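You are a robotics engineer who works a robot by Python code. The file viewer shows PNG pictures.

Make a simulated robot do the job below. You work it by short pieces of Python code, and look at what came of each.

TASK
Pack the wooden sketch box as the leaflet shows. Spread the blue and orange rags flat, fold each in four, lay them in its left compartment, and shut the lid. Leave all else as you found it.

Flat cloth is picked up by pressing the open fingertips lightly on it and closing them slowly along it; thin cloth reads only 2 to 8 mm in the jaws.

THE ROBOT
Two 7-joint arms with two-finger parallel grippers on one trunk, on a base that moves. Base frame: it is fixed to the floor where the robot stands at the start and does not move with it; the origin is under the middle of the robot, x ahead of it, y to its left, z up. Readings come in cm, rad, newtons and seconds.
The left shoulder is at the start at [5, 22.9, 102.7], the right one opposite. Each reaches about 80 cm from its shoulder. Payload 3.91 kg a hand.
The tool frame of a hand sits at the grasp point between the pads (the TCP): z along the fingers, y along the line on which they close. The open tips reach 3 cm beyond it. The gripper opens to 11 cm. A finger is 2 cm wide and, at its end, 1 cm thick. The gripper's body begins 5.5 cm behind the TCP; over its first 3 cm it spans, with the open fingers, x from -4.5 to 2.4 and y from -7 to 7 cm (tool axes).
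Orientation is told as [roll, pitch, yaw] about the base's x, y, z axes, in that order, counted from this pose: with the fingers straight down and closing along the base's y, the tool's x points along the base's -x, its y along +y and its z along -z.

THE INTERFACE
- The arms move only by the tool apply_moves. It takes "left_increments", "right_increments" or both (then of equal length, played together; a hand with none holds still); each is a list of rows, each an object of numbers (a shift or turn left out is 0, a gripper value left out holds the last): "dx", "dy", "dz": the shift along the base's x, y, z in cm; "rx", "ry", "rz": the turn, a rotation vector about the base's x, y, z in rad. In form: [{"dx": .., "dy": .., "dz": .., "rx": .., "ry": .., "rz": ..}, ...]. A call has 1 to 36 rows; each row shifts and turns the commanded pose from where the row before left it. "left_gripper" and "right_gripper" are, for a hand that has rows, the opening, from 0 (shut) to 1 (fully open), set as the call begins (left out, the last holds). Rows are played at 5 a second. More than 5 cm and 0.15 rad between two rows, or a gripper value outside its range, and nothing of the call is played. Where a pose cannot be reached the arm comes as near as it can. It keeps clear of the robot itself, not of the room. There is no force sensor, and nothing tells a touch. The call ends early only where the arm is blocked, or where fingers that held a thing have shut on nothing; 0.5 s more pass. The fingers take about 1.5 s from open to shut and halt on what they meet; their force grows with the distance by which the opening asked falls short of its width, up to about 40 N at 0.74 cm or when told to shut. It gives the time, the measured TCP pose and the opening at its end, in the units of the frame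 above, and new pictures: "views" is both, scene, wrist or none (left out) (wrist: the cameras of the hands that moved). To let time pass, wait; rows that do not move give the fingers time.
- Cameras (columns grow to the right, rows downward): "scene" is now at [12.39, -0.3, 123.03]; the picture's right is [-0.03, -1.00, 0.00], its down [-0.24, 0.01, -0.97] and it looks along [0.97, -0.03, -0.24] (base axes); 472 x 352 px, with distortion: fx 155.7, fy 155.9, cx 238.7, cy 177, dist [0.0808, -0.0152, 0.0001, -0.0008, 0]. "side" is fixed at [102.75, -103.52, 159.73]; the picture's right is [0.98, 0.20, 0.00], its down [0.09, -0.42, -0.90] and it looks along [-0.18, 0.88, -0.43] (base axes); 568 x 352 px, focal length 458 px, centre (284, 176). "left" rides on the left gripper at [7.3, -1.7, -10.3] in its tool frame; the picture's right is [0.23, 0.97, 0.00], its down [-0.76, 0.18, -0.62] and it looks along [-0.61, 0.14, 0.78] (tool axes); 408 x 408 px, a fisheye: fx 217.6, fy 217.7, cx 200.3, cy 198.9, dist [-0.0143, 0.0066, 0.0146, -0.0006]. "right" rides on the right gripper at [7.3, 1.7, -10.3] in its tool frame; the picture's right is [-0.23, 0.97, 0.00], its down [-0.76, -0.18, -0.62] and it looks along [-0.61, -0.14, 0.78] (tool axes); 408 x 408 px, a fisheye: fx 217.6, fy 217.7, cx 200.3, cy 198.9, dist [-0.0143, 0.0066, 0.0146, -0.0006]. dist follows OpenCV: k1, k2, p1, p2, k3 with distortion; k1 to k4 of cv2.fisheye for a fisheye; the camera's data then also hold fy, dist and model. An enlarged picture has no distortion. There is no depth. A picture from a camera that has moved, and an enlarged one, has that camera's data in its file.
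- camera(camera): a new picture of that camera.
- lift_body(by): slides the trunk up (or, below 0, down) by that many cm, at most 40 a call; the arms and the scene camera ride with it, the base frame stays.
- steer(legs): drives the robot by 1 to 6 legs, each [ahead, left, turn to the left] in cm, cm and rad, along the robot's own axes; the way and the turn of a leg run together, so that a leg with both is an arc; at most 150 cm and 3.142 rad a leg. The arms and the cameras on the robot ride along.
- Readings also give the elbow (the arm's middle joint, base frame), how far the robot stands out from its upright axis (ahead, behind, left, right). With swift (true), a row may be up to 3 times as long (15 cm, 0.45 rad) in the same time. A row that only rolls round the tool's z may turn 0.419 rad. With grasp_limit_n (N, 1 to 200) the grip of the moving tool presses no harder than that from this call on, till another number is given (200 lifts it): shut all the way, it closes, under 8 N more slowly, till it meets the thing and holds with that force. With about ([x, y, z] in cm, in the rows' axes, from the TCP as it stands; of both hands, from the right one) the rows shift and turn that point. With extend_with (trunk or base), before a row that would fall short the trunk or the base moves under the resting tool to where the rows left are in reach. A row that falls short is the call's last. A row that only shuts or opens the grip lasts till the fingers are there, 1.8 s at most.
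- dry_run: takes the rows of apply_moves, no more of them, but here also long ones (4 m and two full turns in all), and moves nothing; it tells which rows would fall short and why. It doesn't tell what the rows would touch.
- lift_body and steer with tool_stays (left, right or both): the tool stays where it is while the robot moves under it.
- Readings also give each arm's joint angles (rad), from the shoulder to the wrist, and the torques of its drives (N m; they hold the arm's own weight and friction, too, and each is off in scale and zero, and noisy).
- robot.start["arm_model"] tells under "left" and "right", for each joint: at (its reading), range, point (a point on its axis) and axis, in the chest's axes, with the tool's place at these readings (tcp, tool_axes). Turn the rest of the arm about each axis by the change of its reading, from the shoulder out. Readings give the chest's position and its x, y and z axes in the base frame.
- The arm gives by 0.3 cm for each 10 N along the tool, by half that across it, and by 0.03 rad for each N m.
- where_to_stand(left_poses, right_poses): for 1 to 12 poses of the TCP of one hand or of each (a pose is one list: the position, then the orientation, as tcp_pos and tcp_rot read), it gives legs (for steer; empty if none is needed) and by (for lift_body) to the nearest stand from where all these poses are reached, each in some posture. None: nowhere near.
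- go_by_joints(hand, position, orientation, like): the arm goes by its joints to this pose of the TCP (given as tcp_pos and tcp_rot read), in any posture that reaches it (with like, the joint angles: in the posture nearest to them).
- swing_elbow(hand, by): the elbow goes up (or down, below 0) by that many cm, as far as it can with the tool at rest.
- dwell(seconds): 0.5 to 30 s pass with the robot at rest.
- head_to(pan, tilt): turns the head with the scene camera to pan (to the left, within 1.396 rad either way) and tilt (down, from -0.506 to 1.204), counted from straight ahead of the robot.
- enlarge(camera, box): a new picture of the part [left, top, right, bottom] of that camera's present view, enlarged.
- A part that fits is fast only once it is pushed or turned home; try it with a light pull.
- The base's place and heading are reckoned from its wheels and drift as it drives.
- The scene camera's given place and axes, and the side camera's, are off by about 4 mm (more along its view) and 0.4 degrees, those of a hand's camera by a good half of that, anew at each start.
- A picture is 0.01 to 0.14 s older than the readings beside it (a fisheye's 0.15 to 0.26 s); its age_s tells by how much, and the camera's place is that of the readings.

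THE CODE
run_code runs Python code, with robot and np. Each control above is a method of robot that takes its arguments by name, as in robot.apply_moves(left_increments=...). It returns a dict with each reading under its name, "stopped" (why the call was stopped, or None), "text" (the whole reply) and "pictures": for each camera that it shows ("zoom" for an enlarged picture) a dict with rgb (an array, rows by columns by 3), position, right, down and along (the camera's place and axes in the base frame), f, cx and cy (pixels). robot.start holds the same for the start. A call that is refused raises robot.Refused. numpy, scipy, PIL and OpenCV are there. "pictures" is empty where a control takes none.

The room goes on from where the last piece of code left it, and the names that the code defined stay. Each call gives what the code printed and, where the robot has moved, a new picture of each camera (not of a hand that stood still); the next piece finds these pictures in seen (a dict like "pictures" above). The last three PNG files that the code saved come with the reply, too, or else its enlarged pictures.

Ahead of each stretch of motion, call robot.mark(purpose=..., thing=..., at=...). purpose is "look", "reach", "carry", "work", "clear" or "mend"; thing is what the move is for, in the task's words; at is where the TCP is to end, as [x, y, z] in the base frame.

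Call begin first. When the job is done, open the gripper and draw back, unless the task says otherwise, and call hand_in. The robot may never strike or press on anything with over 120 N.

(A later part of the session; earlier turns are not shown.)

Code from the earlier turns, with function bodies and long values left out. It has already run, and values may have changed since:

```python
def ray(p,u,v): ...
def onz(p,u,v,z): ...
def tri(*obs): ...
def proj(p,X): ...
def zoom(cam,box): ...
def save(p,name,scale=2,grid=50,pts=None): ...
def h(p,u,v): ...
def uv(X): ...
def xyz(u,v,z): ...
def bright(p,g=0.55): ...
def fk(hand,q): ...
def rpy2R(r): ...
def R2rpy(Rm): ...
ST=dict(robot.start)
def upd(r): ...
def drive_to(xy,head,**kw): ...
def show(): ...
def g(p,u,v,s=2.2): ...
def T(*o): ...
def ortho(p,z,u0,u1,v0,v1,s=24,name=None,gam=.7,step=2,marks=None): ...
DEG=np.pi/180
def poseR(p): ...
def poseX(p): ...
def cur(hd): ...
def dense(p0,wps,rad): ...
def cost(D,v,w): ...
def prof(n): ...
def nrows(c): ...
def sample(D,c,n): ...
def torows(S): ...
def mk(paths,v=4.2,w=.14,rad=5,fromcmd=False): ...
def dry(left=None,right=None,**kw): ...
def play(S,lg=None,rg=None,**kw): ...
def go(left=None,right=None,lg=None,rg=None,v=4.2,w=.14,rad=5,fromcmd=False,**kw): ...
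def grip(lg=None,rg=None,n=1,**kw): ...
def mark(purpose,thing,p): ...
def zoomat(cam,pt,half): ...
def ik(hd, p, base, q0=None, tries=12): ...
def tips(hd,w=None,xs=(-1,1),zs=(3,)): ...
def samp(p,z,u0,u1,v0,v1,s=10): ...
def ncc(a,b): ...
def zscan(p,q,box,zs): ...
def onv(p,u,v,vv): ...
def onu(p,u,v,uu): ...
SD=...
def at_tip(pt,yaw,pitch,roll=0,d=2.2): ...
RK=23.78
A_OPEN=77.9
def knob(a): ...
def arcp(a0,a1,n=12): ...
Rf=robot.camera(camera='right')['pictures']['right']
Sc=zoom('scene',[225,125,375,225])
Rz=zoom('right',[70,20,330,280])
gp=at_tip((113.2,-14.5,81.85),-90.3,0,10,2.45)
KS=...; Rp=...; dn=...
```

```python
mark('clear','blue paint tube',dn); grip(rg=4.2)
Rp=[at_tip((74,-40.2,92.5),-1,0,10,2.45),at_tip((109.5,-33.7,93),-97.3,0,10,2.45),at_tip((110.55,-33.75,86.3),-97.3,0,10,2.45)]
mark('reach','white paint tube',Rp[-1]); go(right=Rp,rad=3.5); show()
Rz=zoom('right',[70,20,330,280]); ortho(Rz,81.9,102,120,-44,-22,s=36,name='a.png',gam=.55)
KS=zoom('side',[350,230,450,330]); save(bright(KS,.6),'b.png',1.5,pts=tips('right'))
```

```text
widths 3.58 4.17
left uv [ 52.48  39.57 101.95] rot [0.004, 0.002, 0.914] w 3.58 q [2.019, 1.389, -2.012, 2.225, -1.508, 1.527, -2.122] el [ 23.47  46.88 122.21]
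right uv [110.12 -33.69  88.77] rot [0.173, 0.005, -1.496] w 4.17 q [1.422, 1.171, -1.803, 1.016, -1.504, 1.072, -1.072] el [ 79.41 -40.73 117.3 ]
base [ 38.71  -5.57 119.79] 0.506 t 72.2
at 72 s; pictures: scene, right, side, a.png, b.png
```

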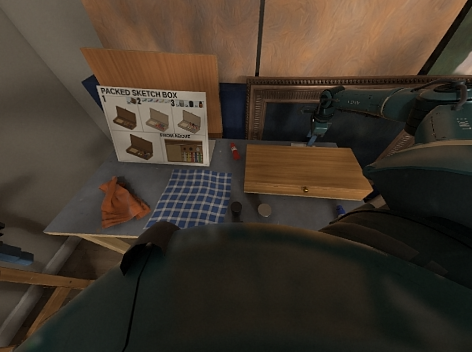

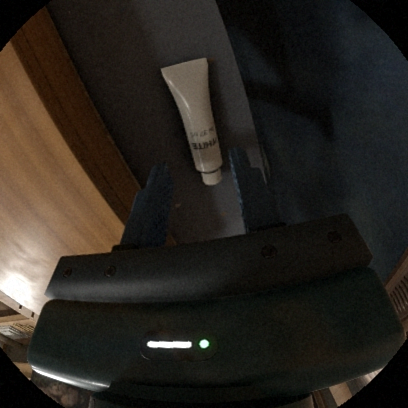

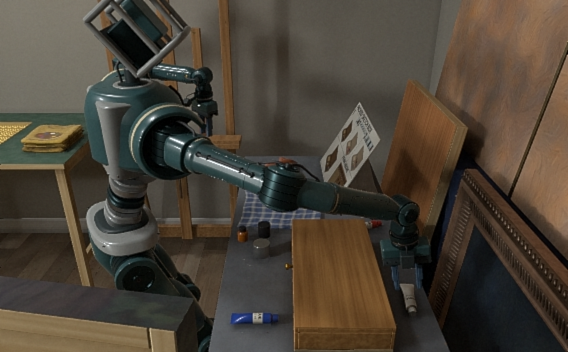

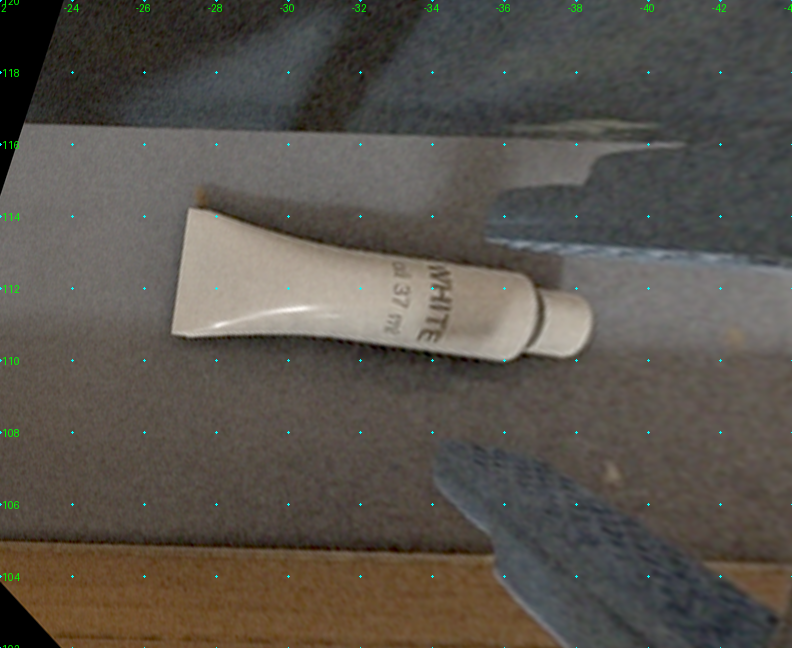

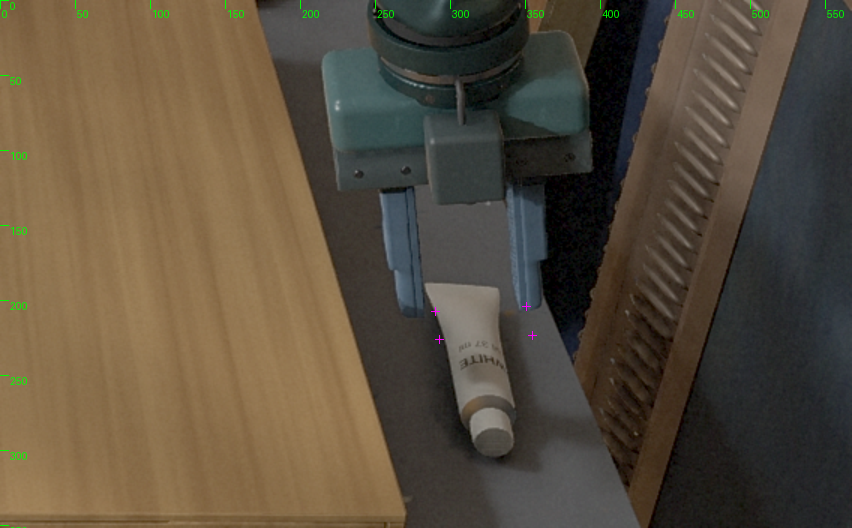

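```python
gp=at_tip((111.53,-33.95,81.85),-97.7,0,10,2.45)
mark('reach','white paint tube',gp); go(right=[at_tip((111.1,-33.9,84.2),-97.7,0,10,2.45),gp],v=2,rad=1)
print(cur('right').round(2).tolist(),np.round(gp,2).tolist())
grip(rg=0,grasp_limit_n=8)
if 2.1<ST['right_grip_width']<2.6:
    dn=at_tip((74,-32.3,81.9),-1,0,10,2.45)
    Rp=[at_tip((110.3,-33.9,92.5),-97,0,10,2.45),at_tip((74,-32.3,92.5),-1,0,10,2.45),dn]
    r=dry(right=Rp+[at_tip((78,-26,91),-1,-34,0,2.1),at_tip((81,-26,87),-1,-34,0,2.1)]+[at_tip(knob(a),-1,-40+6*(a-A_OPEN)/100,d=2.1) for a in (150,120,90,78)],rad=3.5)
    if 'every row' in r['text']:
        mark('carry','white paint tube',dn); go(right=Rp,rad=3.5); print(cur('right').round(2).tolist(),np.round(dn,2).tolist(),ST['right_grip_width'])
        mark('clear','white paint tube',dn); grip(rg=4.0)
        Rz=zoom('right',[300,150,408,280]); save(bright(Rz,.6),'a.png',1.5)
        KS=zoom('side',[215,245,335,345]); save(bright(KS,.6),'b.png',1.5)
```

```text
[111.09, -33.84, 84.25, -97.6, -0.17, 10.03] [111.11, -33.89, 84.26, -97.7, 0.0, 10.0]
widths 3.58 2.38
32 rows: right hand would fall short: row 19, 20, 21 (row 19: joint 4 at its end (1 is at the shoulder); short by 0.8 cm and 0.052 rad; another posture of the arm reaches the last pose; with extend_with the robot looks for a place from which the rows are in reach)
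at 75 s; pictures: scene, right, side
```

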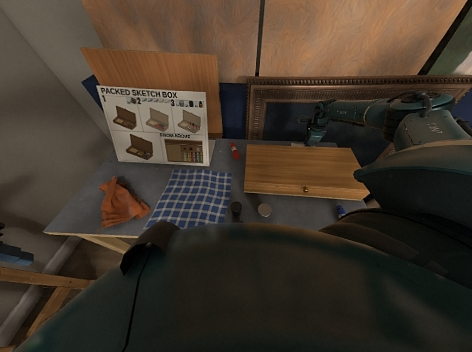

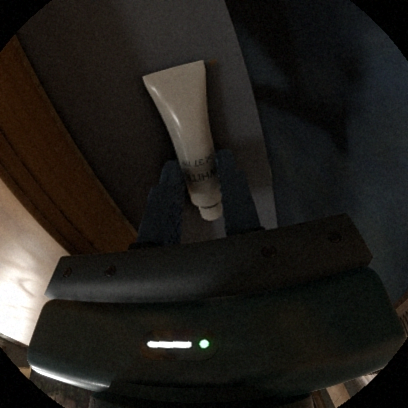

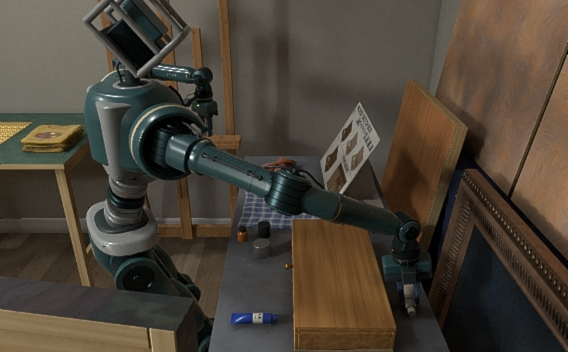

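```python
def tl(a): return -(42-26*(a-A_OPEN)/100)
r=dry(right=Rp+[at_tip((74,-33.5,89),-1,0,8,2.45),at_tip((79.5,-26,91),-1,tl(178),0,2.1),at_tip((81,-26,87),-1,tl(178),0,2.1)]+[at_tip(knob(a),-1,tl(a),d=2.1) for a in (160,140,120,100,78)],rad=3.5)
if 'every row' in r['text']:
    mark('carry','white paint tube',dn); go(right=Rp,rad=3.5); print(cur('right').round(2).tolist(),np.round(dn,2).tolist(),ST['right_grip_width'])
    mark('clear','white paint tube',dn); grip(rg=4.0)
    Rp=[at_tip((74,-33.5,90),-1,0,8,2.45),at_tip((80.0,-25.9,90.6),-1.3,tl(178),0,2.1)]
    mark('reach','lid knob',Rp[-1]); go(right=Rp,rad=3); show()
    Rz=zoom('right',[110,60,290,240]); save(bright(Rz,.6),'a.png',2,pts=tips('right')+[xyz(81,-26,86.9)])
    KS=zoom('side',[255,230,335,290]); save(bright(KS,.6),'b.png',1.5,pts=tips('right')+[xyz(81,-26,86.9)])
    ortho(Rz,86.9,74,90,-34,-18,s=40,name='c.png',gam=.55)
```

```text
31 rows: right hand would fall short: row 20 (row 20: joint 4 at its end (1 is at the shoulder); short by 2.0 cm and 0.07 rad; another posture of the arm reaches the last pose; with extend_with the robot looks for a place from which the rows are in reach)
at 75 s; pictures: scene, side
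```

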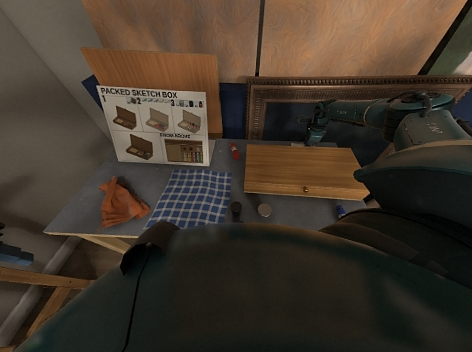

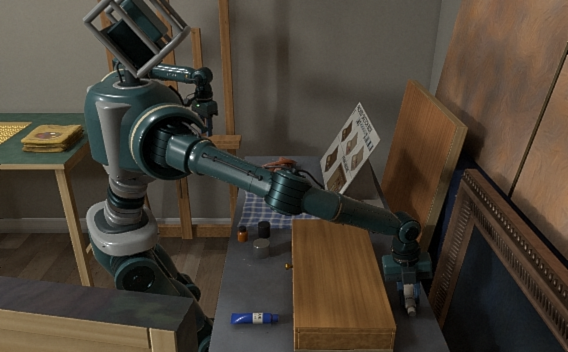

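```python
def tl(a): return -float(np.interp(a,[77.9,150,178.4],[42,12,5]))
r=dry(right=Rp+[at_tip((75,-33.3,89),-1,0,6,2.45),at_tip((80.6,-26,91),-1,tl(178),0,2.1),at_tip((81,-26,87),-1,tl(178),0,2.1)]+[at_tip(knob(a),-1,tl(a),d=2.1) for a in (160,140,120,100,78)],rad=3.5)
if 'every row' in r['text']:
    mark('carry','white paint tube',dn); go(right=Rp,rad=3.5); print(cur('right').round(2).tolist(),np.round(dn,2).tolist(),ST['right_grip_width'])
    mark('clear','white paint tube',dn); grip(rg=4.0)
    Rp=[at_tip((74.3,-33.4,90),-1,0,6,2.45),at_tip((80.6,-25.9,90.6),-1.3,tl(178),0,2.1)]
    mark('reach','lid knob',Rp[-1]); go(right=Rp,rad=3); show()
    Rz=zoom('right',[110,60,290,240]); save(bright(Rz,.6),'a.png',2,pts=tips('right')+[xyz(81,-26,86.9)])
    KS=zoom('side',[255,230,335,290]); save(bright(KS,.6),'b.png',1.5,pts=tips('right')+[xyz(81,-26,86.9)])
    ortho(Rz,86.9,74,90,-34,-18,s=40,name='c.png',gam=.55)
```

```text
31 rows: every row is in reach
[74.02, -32.83, 84.33, -1.0, -0.11, 10.08] [73.99, -32.73, 84.31, -1.0, 0.0, 10.0] 2.38
widths 3.58 3.98
left uv [ 52.47  39.57 101.95] rot [0.004, 0.004, 0.914] w 3.58 q [2.019, 1.389, -2.012, 2.227, -1.508, 1.527, -2.122] el [ 23.47  46.86 122.22]
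right uv [ 80.49 -25.88  92.7 ] rot [0.003, -0.085, 0.18] w 3.98 q [1.546, 1.752, -1.895, 2.384, -1.908, 1.295, -1.929] el [ 65.62 -51.85 119.28]
base [ 38.71  -5.57 119.83] 0.506 t 81.3
at 81 s; pictures: scene, right, side, a.png, b.png, c.png
```

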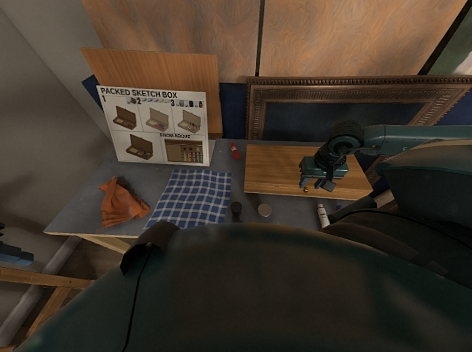

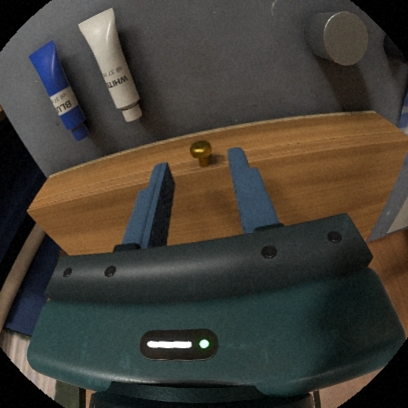

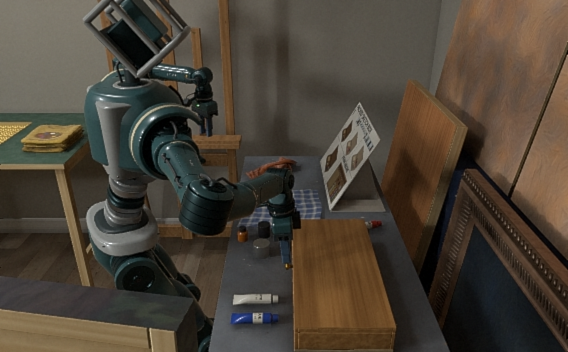

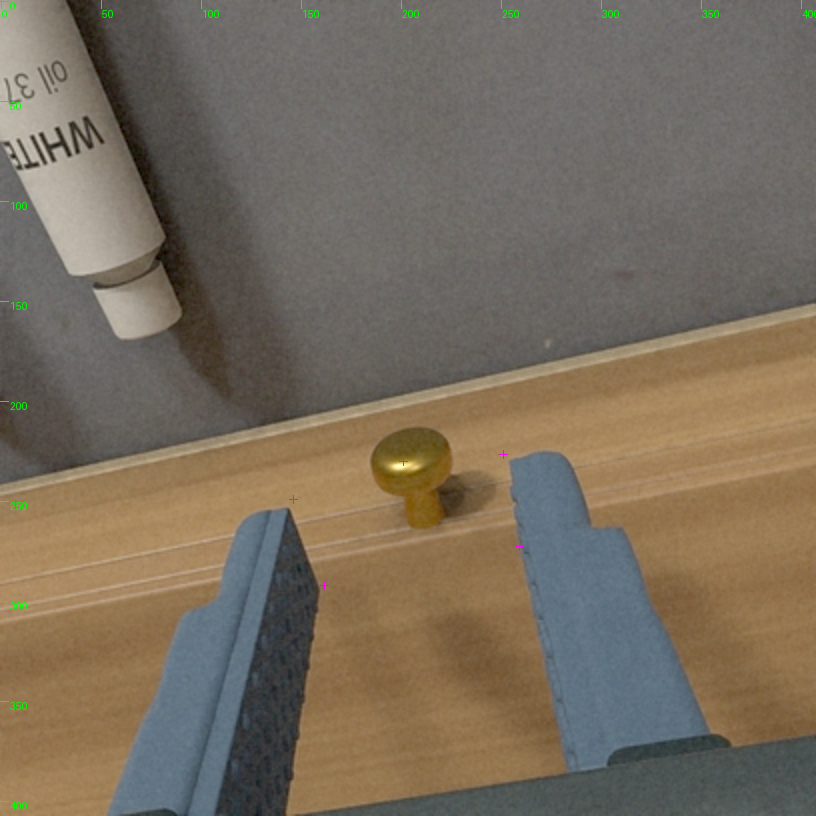

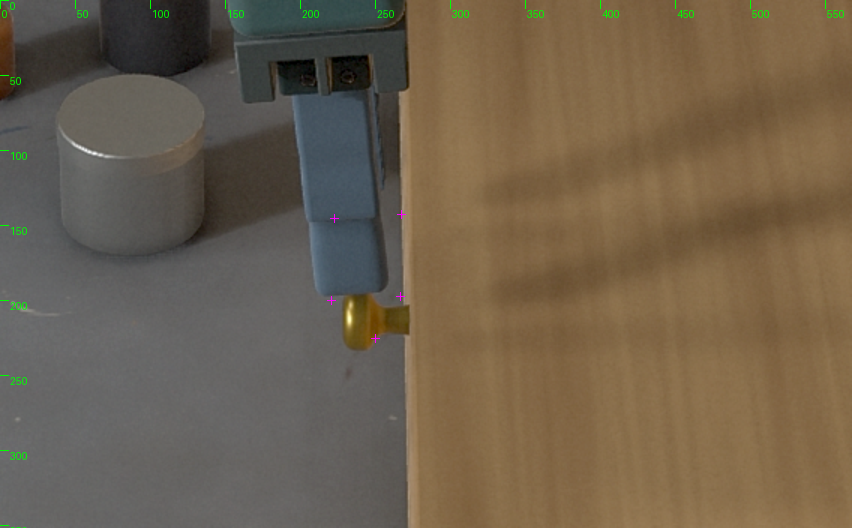

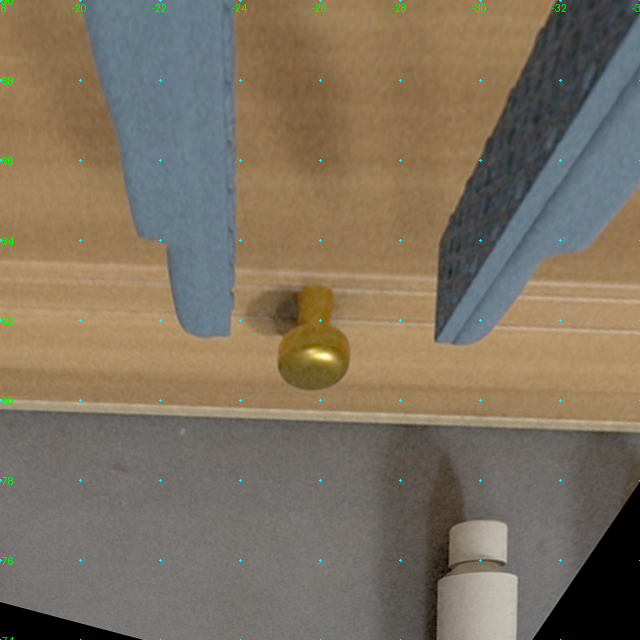

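```python
HG=np.array([104.75,86.22])
def knob(a): 
    u=HG[0]+RK*np.cos(a*DEG); return (u,-25.88-.026*(u-81),HG[1]+RK*np.sin(a*DEG))
gp=at_tip(knob(178.4),-1.5,tl(178.4),0,2.1)
mark('reach','lid knob',gp); go(right=[gp],v=2)
grip(rg=0,grasp_limit_n=15); print(cur('right').round(2).tolist(),np.round(gp,2).tolist())
if 1.6<ST['right_grip_width']<1.95:
    Rp=[at_tip(knob(a),-1.5,tl(a),0,2.1) for a in np.linspace(178.4,79,14)[1:]]
    mark('work','lid',Rp[-1]); go(right=Rp,v=2.3,rad=2)
    print(cur('right').round(2).tolist(),np.round(Rp[-1],2).tolist(),ST['right_grip_width'])
    Rz=zoom('right',[140,110,260,230]); save(bright(Rz,.6),'a.png',1.2)
    KS=zoom('side',[260,150,450,352]); save(bright(KS,.6),'b.png',1.7,pts=[xyz(82.2,-48.2,86.1),xyz(104,-48.2,86.1),xyz(108.29,-48.01,107.41)])
```

```text
widths 3.58 1.75
[80.76, -26.01, 88.96, -1.17, -4.87, -0.29] [80.8, -25.87, 88.98, -1.5, -5.0, 0.0]
[107.85, -26.58, 110.82, -1.69, -41.14, 0.17] [107.9, -26.58, 111.13, -1.5, -41.54, 0.0] 1.75
at 89 s; pictures: scene, right, side, a.png, b.png
```

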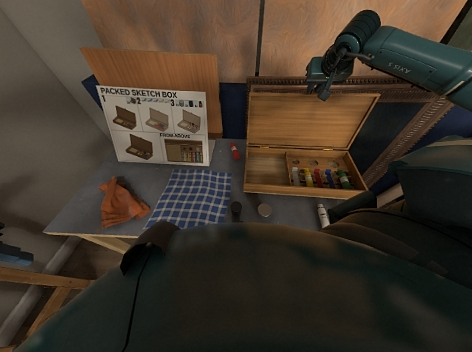

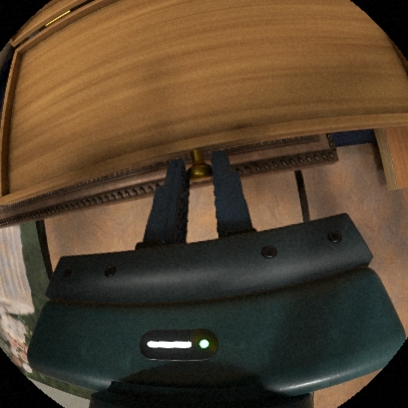

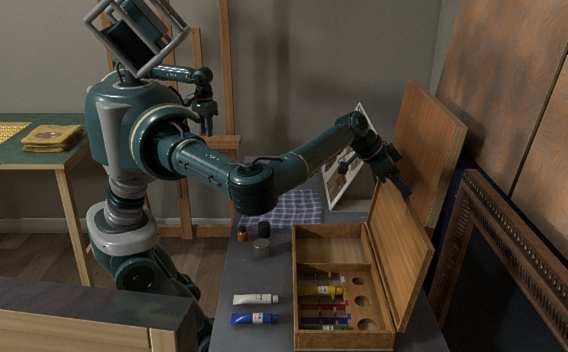

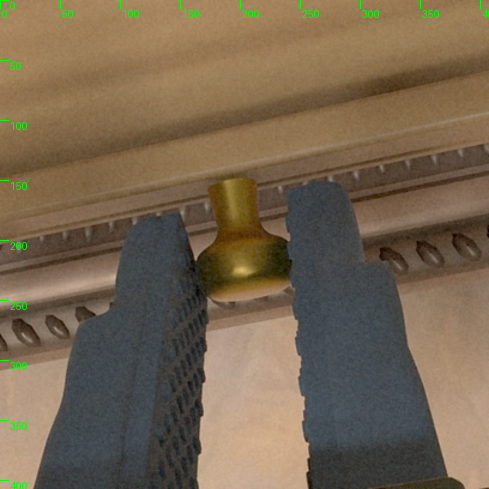

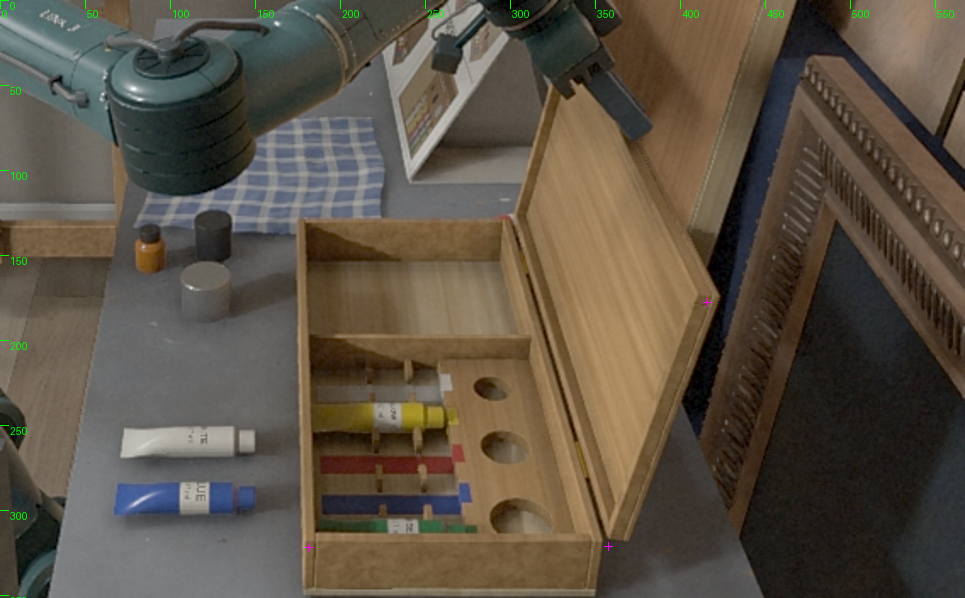

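```python
c=cur('right'); p=[c[0]+.15,c[1],c[2]-.35,-1.5,-41.5,0]
mark('work','lid',p); go(right=[p],v=1); 
mark('clear','lid',p); grip(rg=4.2)
KS=zoom('side',[260,150,450,352]); save(bright(KS,.6),'b.png',1.7,pts=[xyz(82.2,-48.2,86.1),xyz(104,-48.2,86.1),xyz(108.29,-48.01,107.41)])
Sc=zoom('scene',[215,85,385,212]); ortho(Sc,82.0,76,116,-52,12,s=16,name='a.png',gam=.6)
for rl in (12,-12): print(rl,uv(poseR([0,0,0,15,-15,rl])[:,2]))
RO=[15,-15,-12]
Rp=[[102,-24,115,0,-38,0],[98,-2,106,12,-20,-10],at_tip((105.8,4.2,88.5),*RO,2.45)]
dry(right=Rp+[at_tip((107.8,2.4,81.85),*RO,2.45)]);
```

```text
widths 3.58 4.15
12 [ 0.19  0.27 -0.94]
-12 [ 0.3  -0.14 -0.94]
15 rows: every row is in reach
at 91 s; pictures: scene, right, side, b.png, a.png
```

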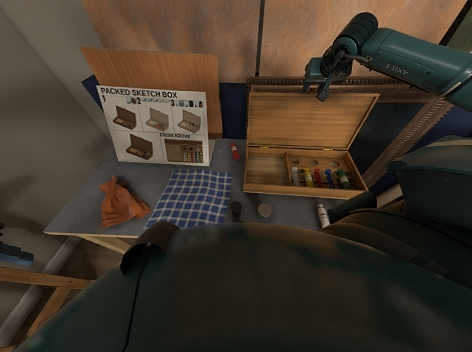

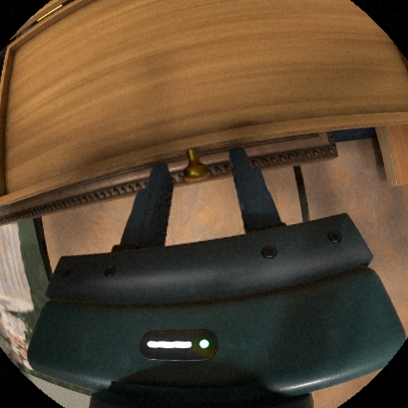

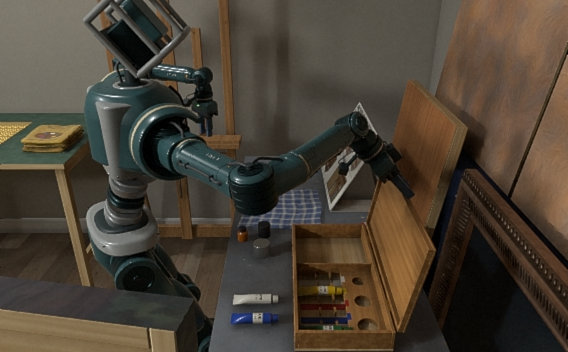

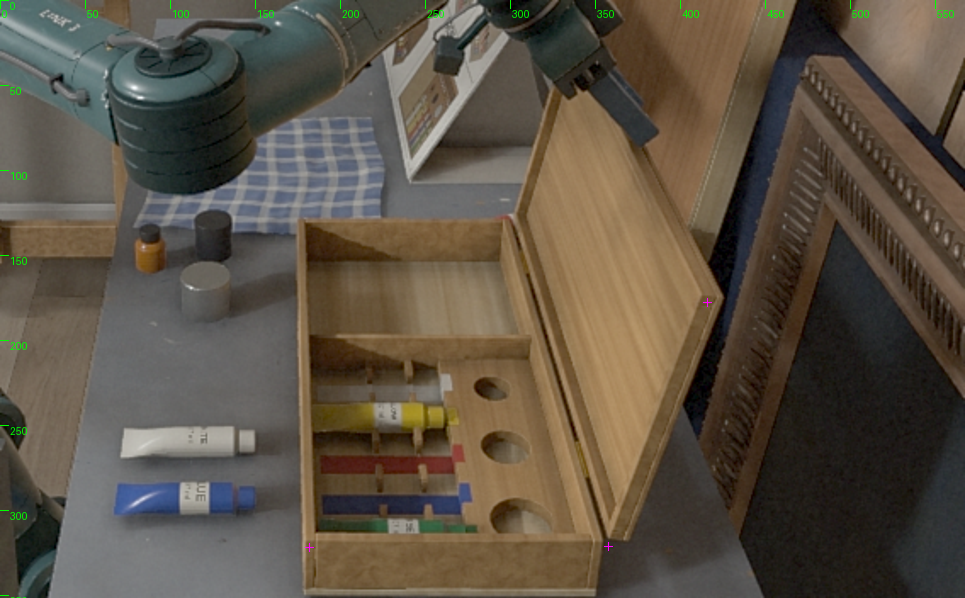

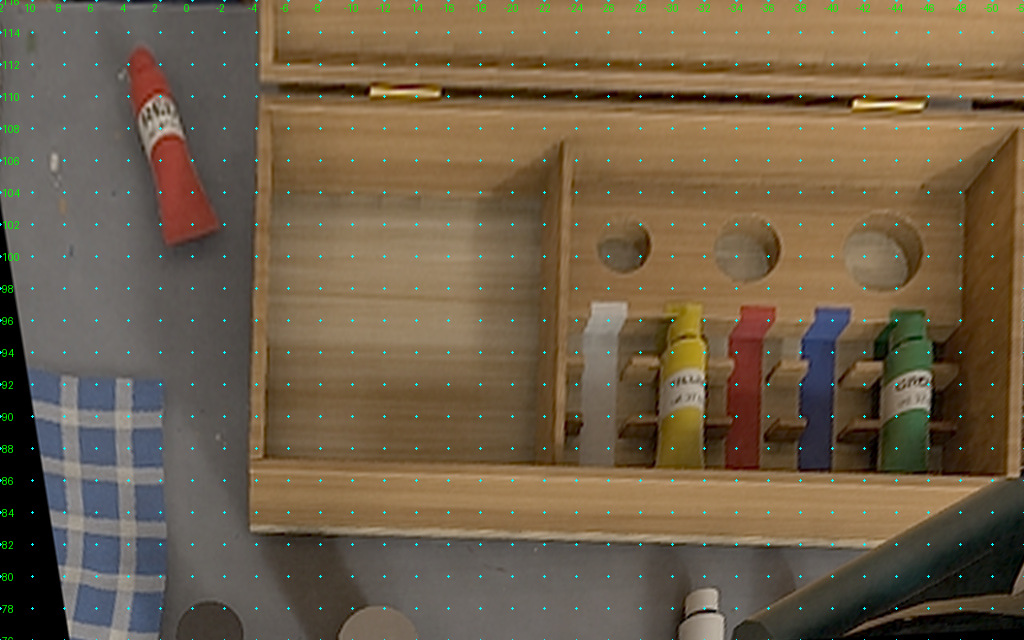

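```python
RO=[15,-15,-8]
ax=uv(poseR([0,0,0]+RO)[:,2]); gpt=np.array([107.8,2.25,81.85])
Rp=[[102,-24,115,0,-38,0],[98,-1,105,12,-20,-8],at_tip(gpt-ax*5,*RO,2.45)]
mark('reach','red paint tube',Rp[-1]); go(right=Rp,rad=5); show()
Rz=zoom('right',[70,20,330,280]); ortho(Rz,81.9,96,116,-8,14,s=36,name='a.png',gam=.55);
```

```text
left uv [ 52.48  39.57 101.95] rot [0.004, 0.004, 0.914] w 3.58 q [2.018, 1.389, -2.012, 2.227, -1.508, 1.527, -2.122] el [ 23.47  46.86 122.22]
right uv [105.69   2.78  88.96] rot [-0.138, -0.262, 0.471] w 4.15 q [1.393, 0.48, -1.682, 1.028, -1.908, 1.255, -2.236] el [ 84.49 -20.44 114.61]
base [ 38.71  -5.57 119.85] 0.506 t 93.7
at 94 s; pictures: scene, right, side, a.png
```

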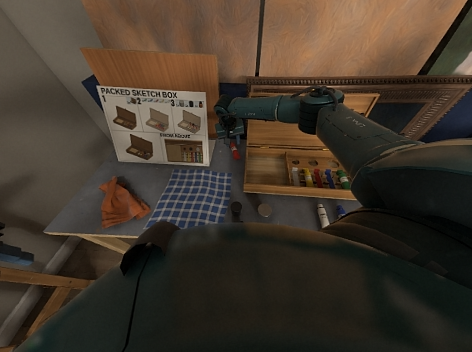

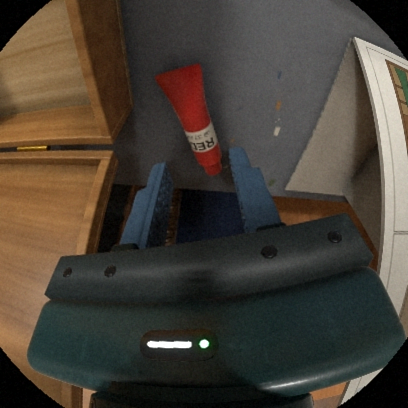

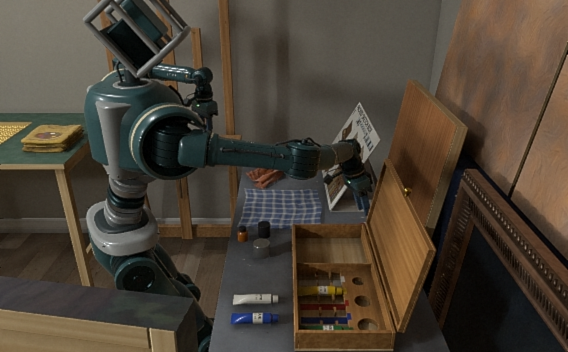

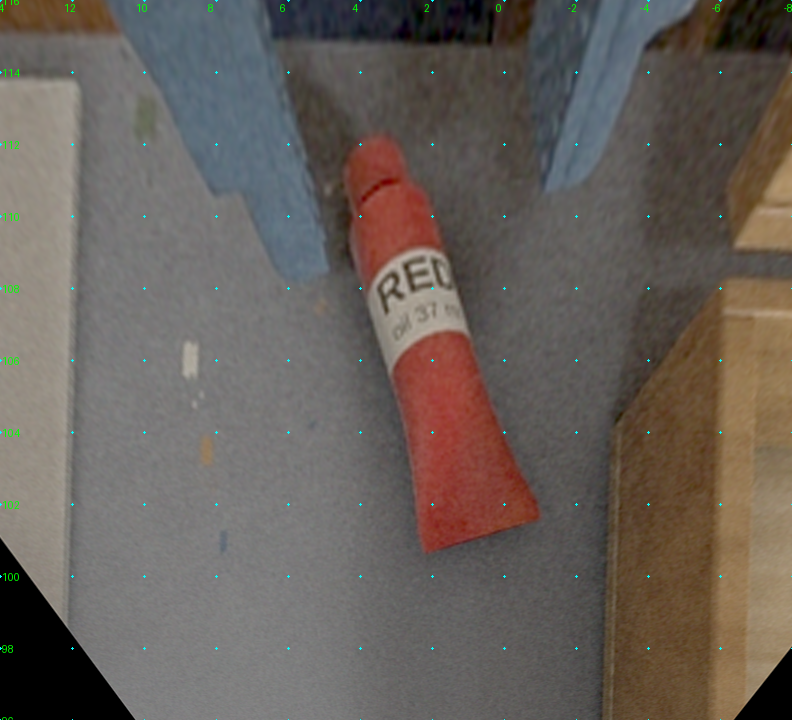

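```python
RO=[15.5,-15,-8]; gpt=np.array([108.0,2.35,81.8])
gp=at_tip(gpt,*RO,2.4)
mark('reach','red paint tube',gp); go(right=[at_tip(gpt-ax*2.3,*RO,2.4),gp],v=2,rad=1)
print(cur('right').round(2).tolist(),np.round(gp,2).tolist())
grip(rg=0,grasp_limit_n=8)
def slotcheck(v0):
    global Rz,SD
    Rz=zoom('right',[70,20,330,280])
    ortho(Rz,82.5,80,102,v0-11,v0+11,s=36,name='a.png',gam=.6)
    ortho(Rz,85.2,80,102,v0-11,v0+11,s=36,name='c.png',gam=.6)
    SD=zoomat('side',(89.5,v0,84),36); save(bright(SD,.5),'b.png',1.6)
if 2.1<ST['right_grip_width']<2.6:
    PO=[-1.5,-15,-8]
    Rp=[at_tip((104.5,4,91.5),*RO,2.4),at_tip((92,-2,92.5),8,-15,-8,2.4),at_tip((91.3,-35.2,92),*PO,2.4),at_tip((91.3,-35.2,85.2),*PO,2.4)]
    r=dry(right=Rp,rad=3.5)
    if 'every row' in r['text']:
        mark('carry','red paint tube',Rp[-1]); go(right=Rp,rad=3.5); print(cur('right').round(2).tolist(),np.round(Rp[-1],2).tolist(),ST['right_grip_width'])
        slotcheck(-35)
```

```text
[107.3, 2.47, 84.13, 15.5, -14.9, -7.91] [107.32, 2.51, 84.1, 15.5, -15.0, -8.0]
widths 3.58 2.42
17 rows: every row is in reach
[90.73, -34.8, 87.46, -1.69, -15.13, -7.79] [90.69, -34.85, 87.5, -1.5, -15.0, -8.0] 2.4
at 101 s; pictures: scene, right, side, a.png, c.png, b.png
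```

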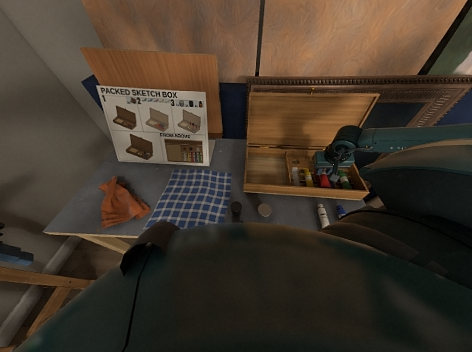

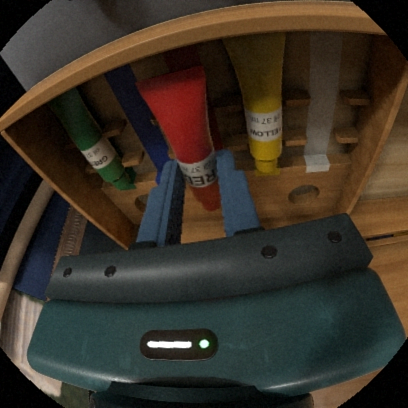

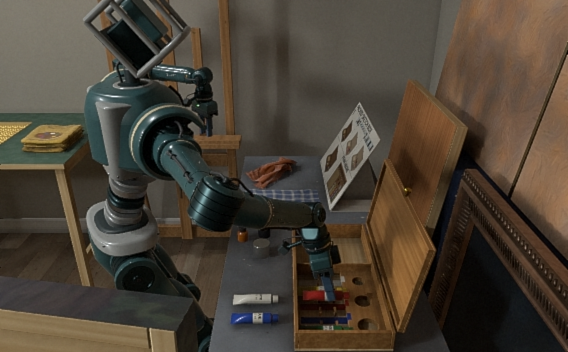

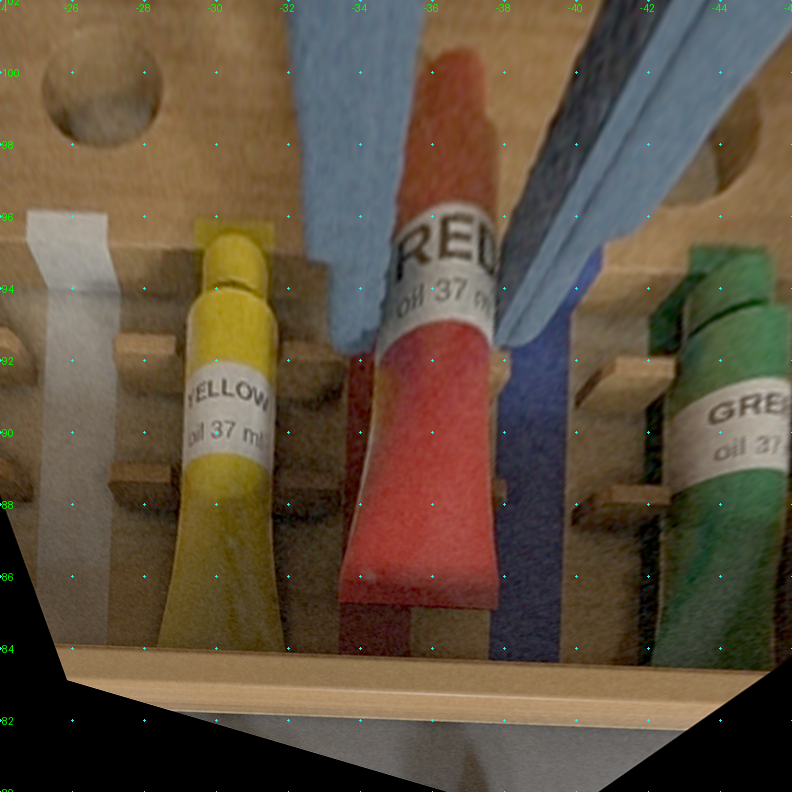

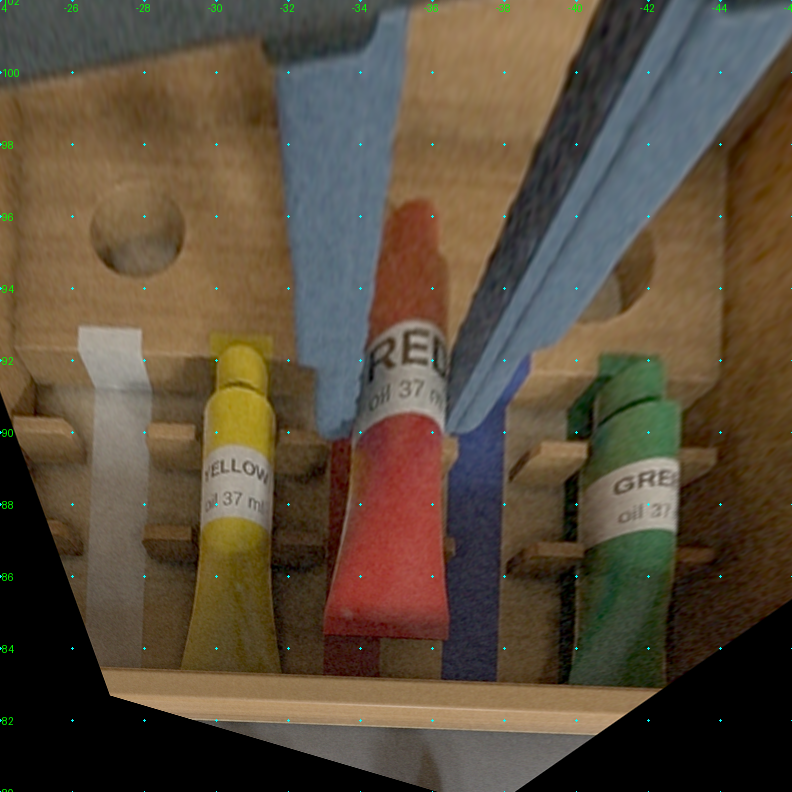

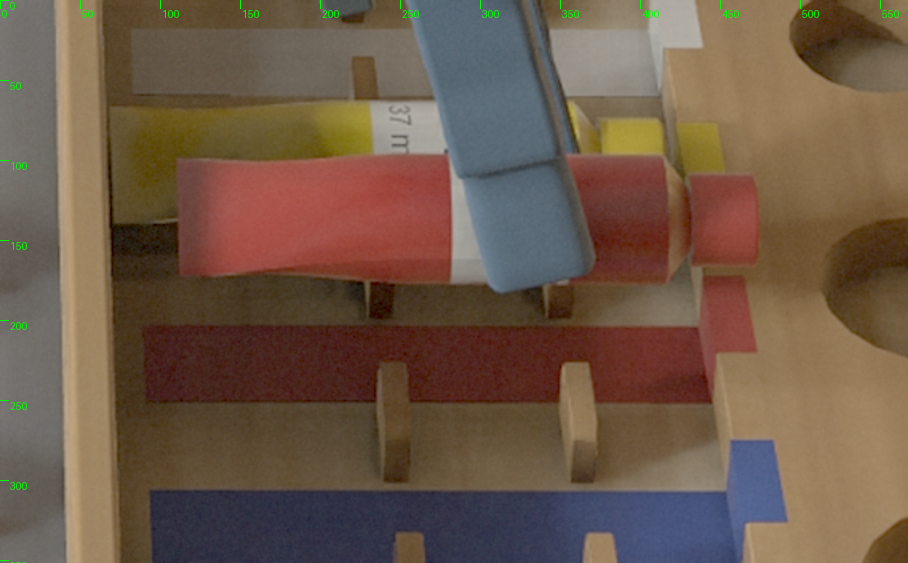

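```python
t_=onv(*g(SD,178,216,1.6),-34.9); c_=onv(*g(SD,759,219,1.6),-34.9); b_=uv(onz(*g(SD,707,313,1.6),82.9)); w_=uv(onz(*g(SD,111,216,1.6),86.4)); f_=onv(*g(SD,545,285,1.6),-36.6)
print(t_,c_,b_,w_,f_,'ribs',uv(onz(*g(SD,392,370,1.6),82.9)),uv(onz(*g(SD,576,370,1.6),82.9)))
du=(b_[0]+w_[0])/2-(t_[0]+c_[0])/2; print('du',du)
c=cur('right'); tgt=[c[0]+du,c[1]+.22,c[2]-(c_[2]-82.72),-1.7,-15,-8]; print(tgt)
if abs(du)<1.5:
    mark('carry','red paint tube',tgt); go(right=[[tgt[0],tgt[1],c[2]-.7]+tgt[3:],tgt],v=1.2,rad=.5); c=cur('right'); print(c.round(2).tolist())
    SD=zoomat('side',(89.5,-35,84),36); save(bright(SD,.5),'b.png',1.4)
    Rz=zoom('right',[110,50,290,230]); save(bright(Rz,.5),'a.png',1.6)
```

```text
[ 84.19 -34.9   85.6 ] [ 95.46 -34.9   85.49] [ 94.64 -34.61  82.9 ] [ 82.86 -35.84  86.4 ] [ 91.15 -36.6   85.34] ribs [ 88.33 -36.19  82.9 ] [ 91.9  -36.21  82.9 ]
du -1.0749999999999886
[np.float64(89.65239957030353), np.float64(-34.57757272009772), np.float64(84.69), -1.7, -15, -8]
[89.67, -34.65, 84.92, -1.69, -15.13, -7.79]
at 102 s; pictures: scene, right, side, b.png, a.png
```

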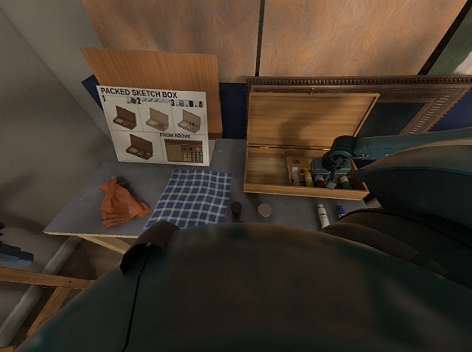

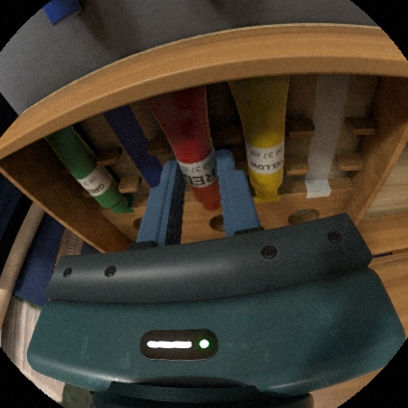

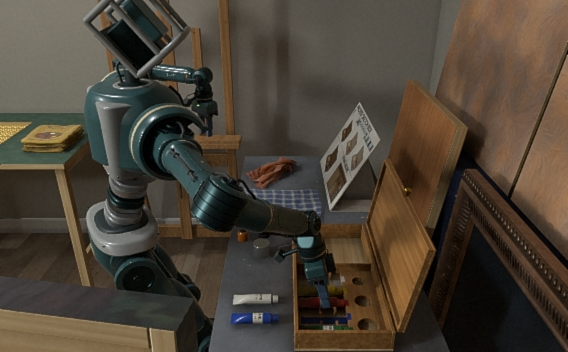

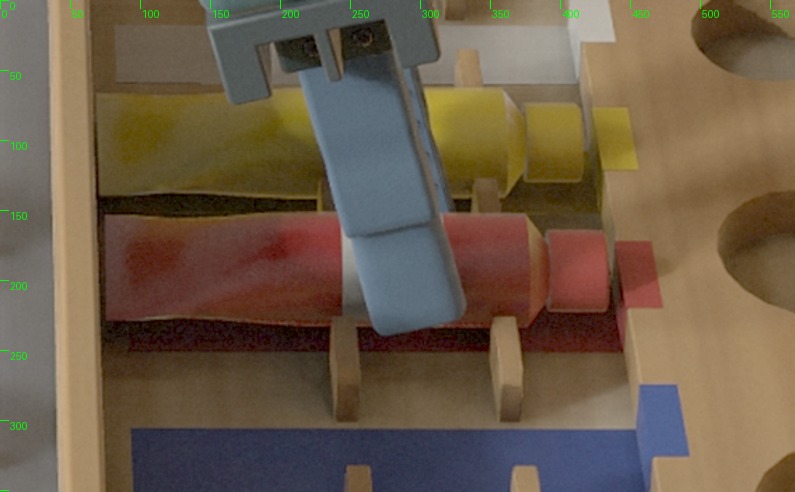

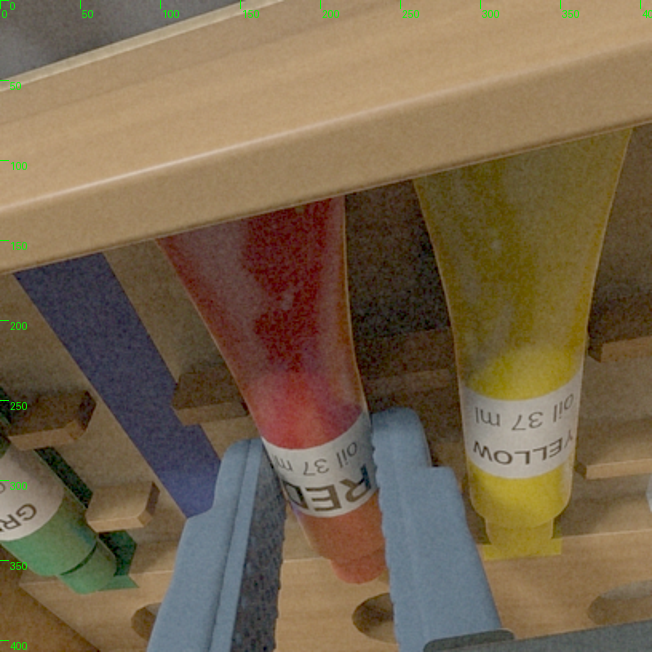

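```python
c=cur('right'); mark('clear','red paint tube',c); grip(rg=3.0)
ax=uv(poseR(c)[:,2])
Rp=[list(c[:3]-ax*7.5)+list(c[3:]),[74.6,-32.4,92,-1.5,0,0],[74.05,-32.4,87.5,-1.5,0,0]]
r=dry(right=Rp,rad=3)
if 'every row' in r['text']:
    mark('reach','white paint tube',Rp[-1]); go(right=Rp,rad=3); show()
    Rz=zoom('right',[40,20,330,280]); ortho(Rz,81.8,64,84,-45,-23,s=36,name='a.png',gam=.55)
    SD=zoom('side',[225,255,365,345]); save(bright(SD,.6),'b.png',1.6,pts=tips('right'))
```

```text
widths 3.58 3.0
8 rows: every row is in reach
left uv [ 52.48  39.58 101.96] rot [0.004, 0.004, 0.914] w 3.58 q [1.962, 1.395, -1.948, 2.225, -1.511, 1.541, -2.122] el [ 23.37  46.88 121.91]
right uv [ 74.01 -32.44  87.52] rot [0.0, -0.004, 0.178] w 3.0 q [1.347, 1.984, -2.011, 2.405, -2.025, 1.082, -2.093] el [ 58.71 -53.64 121.29]
base [ 38.71  -5.57 119.77] 0.506 t 104.5
at 104 s; pictures: scene, right, side, a.png, b.png
```

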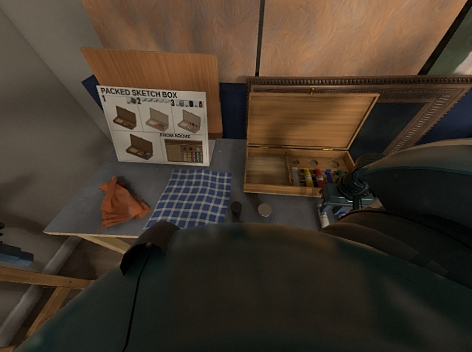

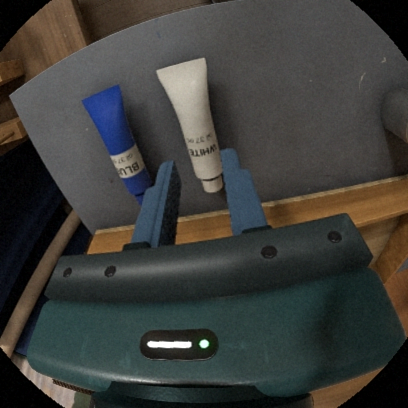

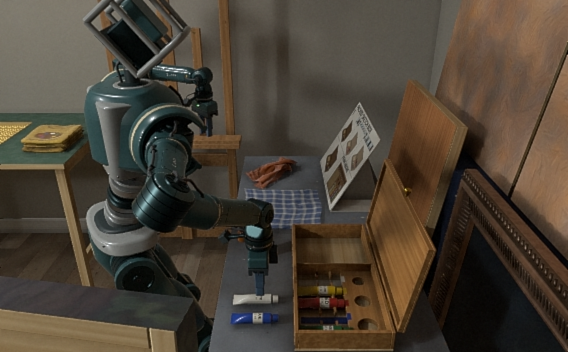

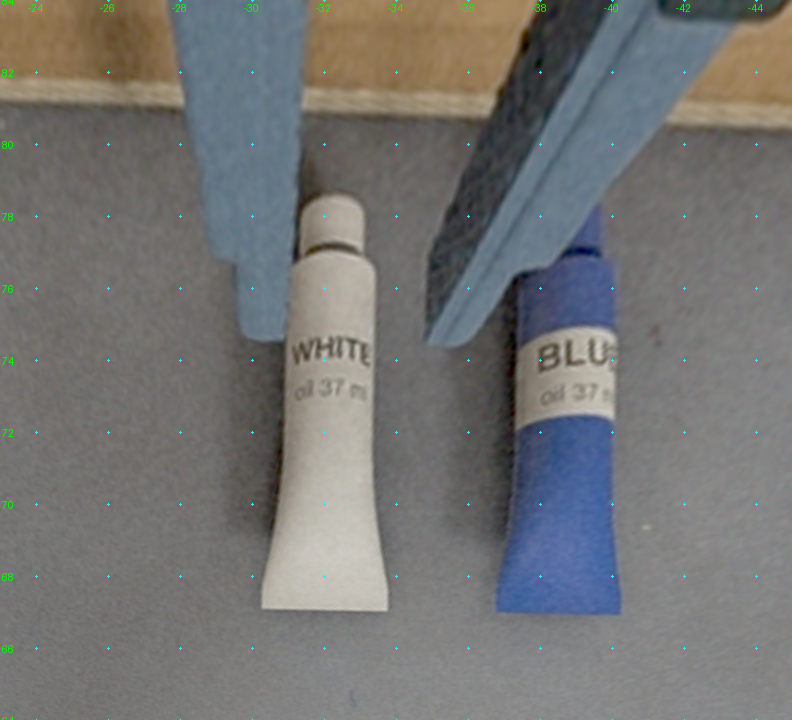

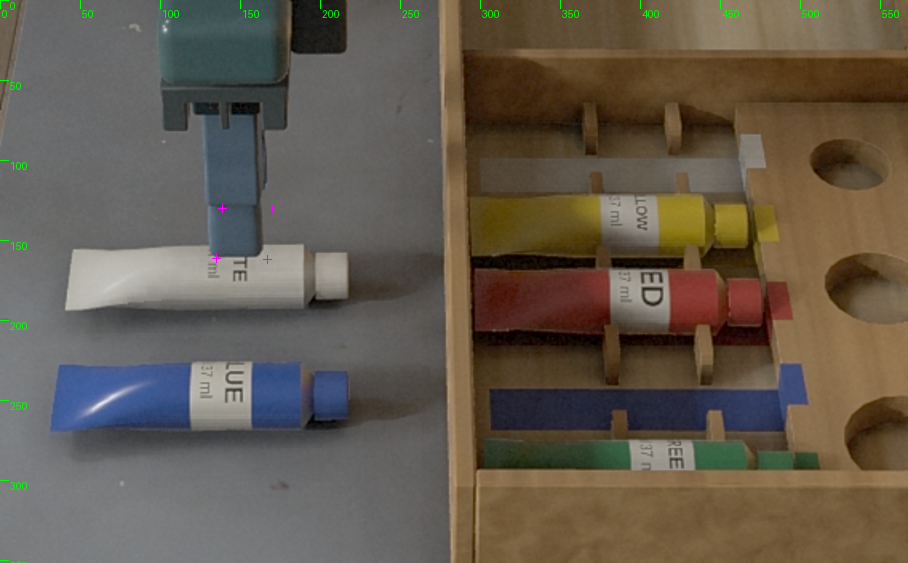

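```python
gp=[74.1,-32.18,84.25,-1.2,0,0]
mark('reach','white paint tube',gp); go(right=[gp],rg=3.9,v=1.8)
grip(rg=0,grasp_limit_n=8)
if 2.1<ST['right_grip_width']<2.6:
    PO=[-1.9,0,2]
    Rp=[at_tip((74.6,-32.2,91),-1.2,0,0,2.45),at_tip((90.95,-25.8,91),*PO,2.45),at_tip((90.95,-25.8,85.1),*PO,2.45)]
    r=dry(right=Rp,rad=3)
    if 'every row' in r['text']:
        mark('carry','white paint tube',Rp[-1]); go(right=Rp,rad=3); print(cur('right').round(2).tolist(),np.round(Rp[-1],2).tolist(),ST['right_grip_width'])
        slotcheck(-26)
```

```text
widths 3.58 2.35
9 rows: every row is in reach
[90.99, -25.85, 87.61, -1.69, -0.11, 1.89] [90.95, -25.89, 87.55, -1.9, 0.0, 2.0] 2.35
at 110 s; pictures: scene, right, side, a.png, c.png, b.png
```

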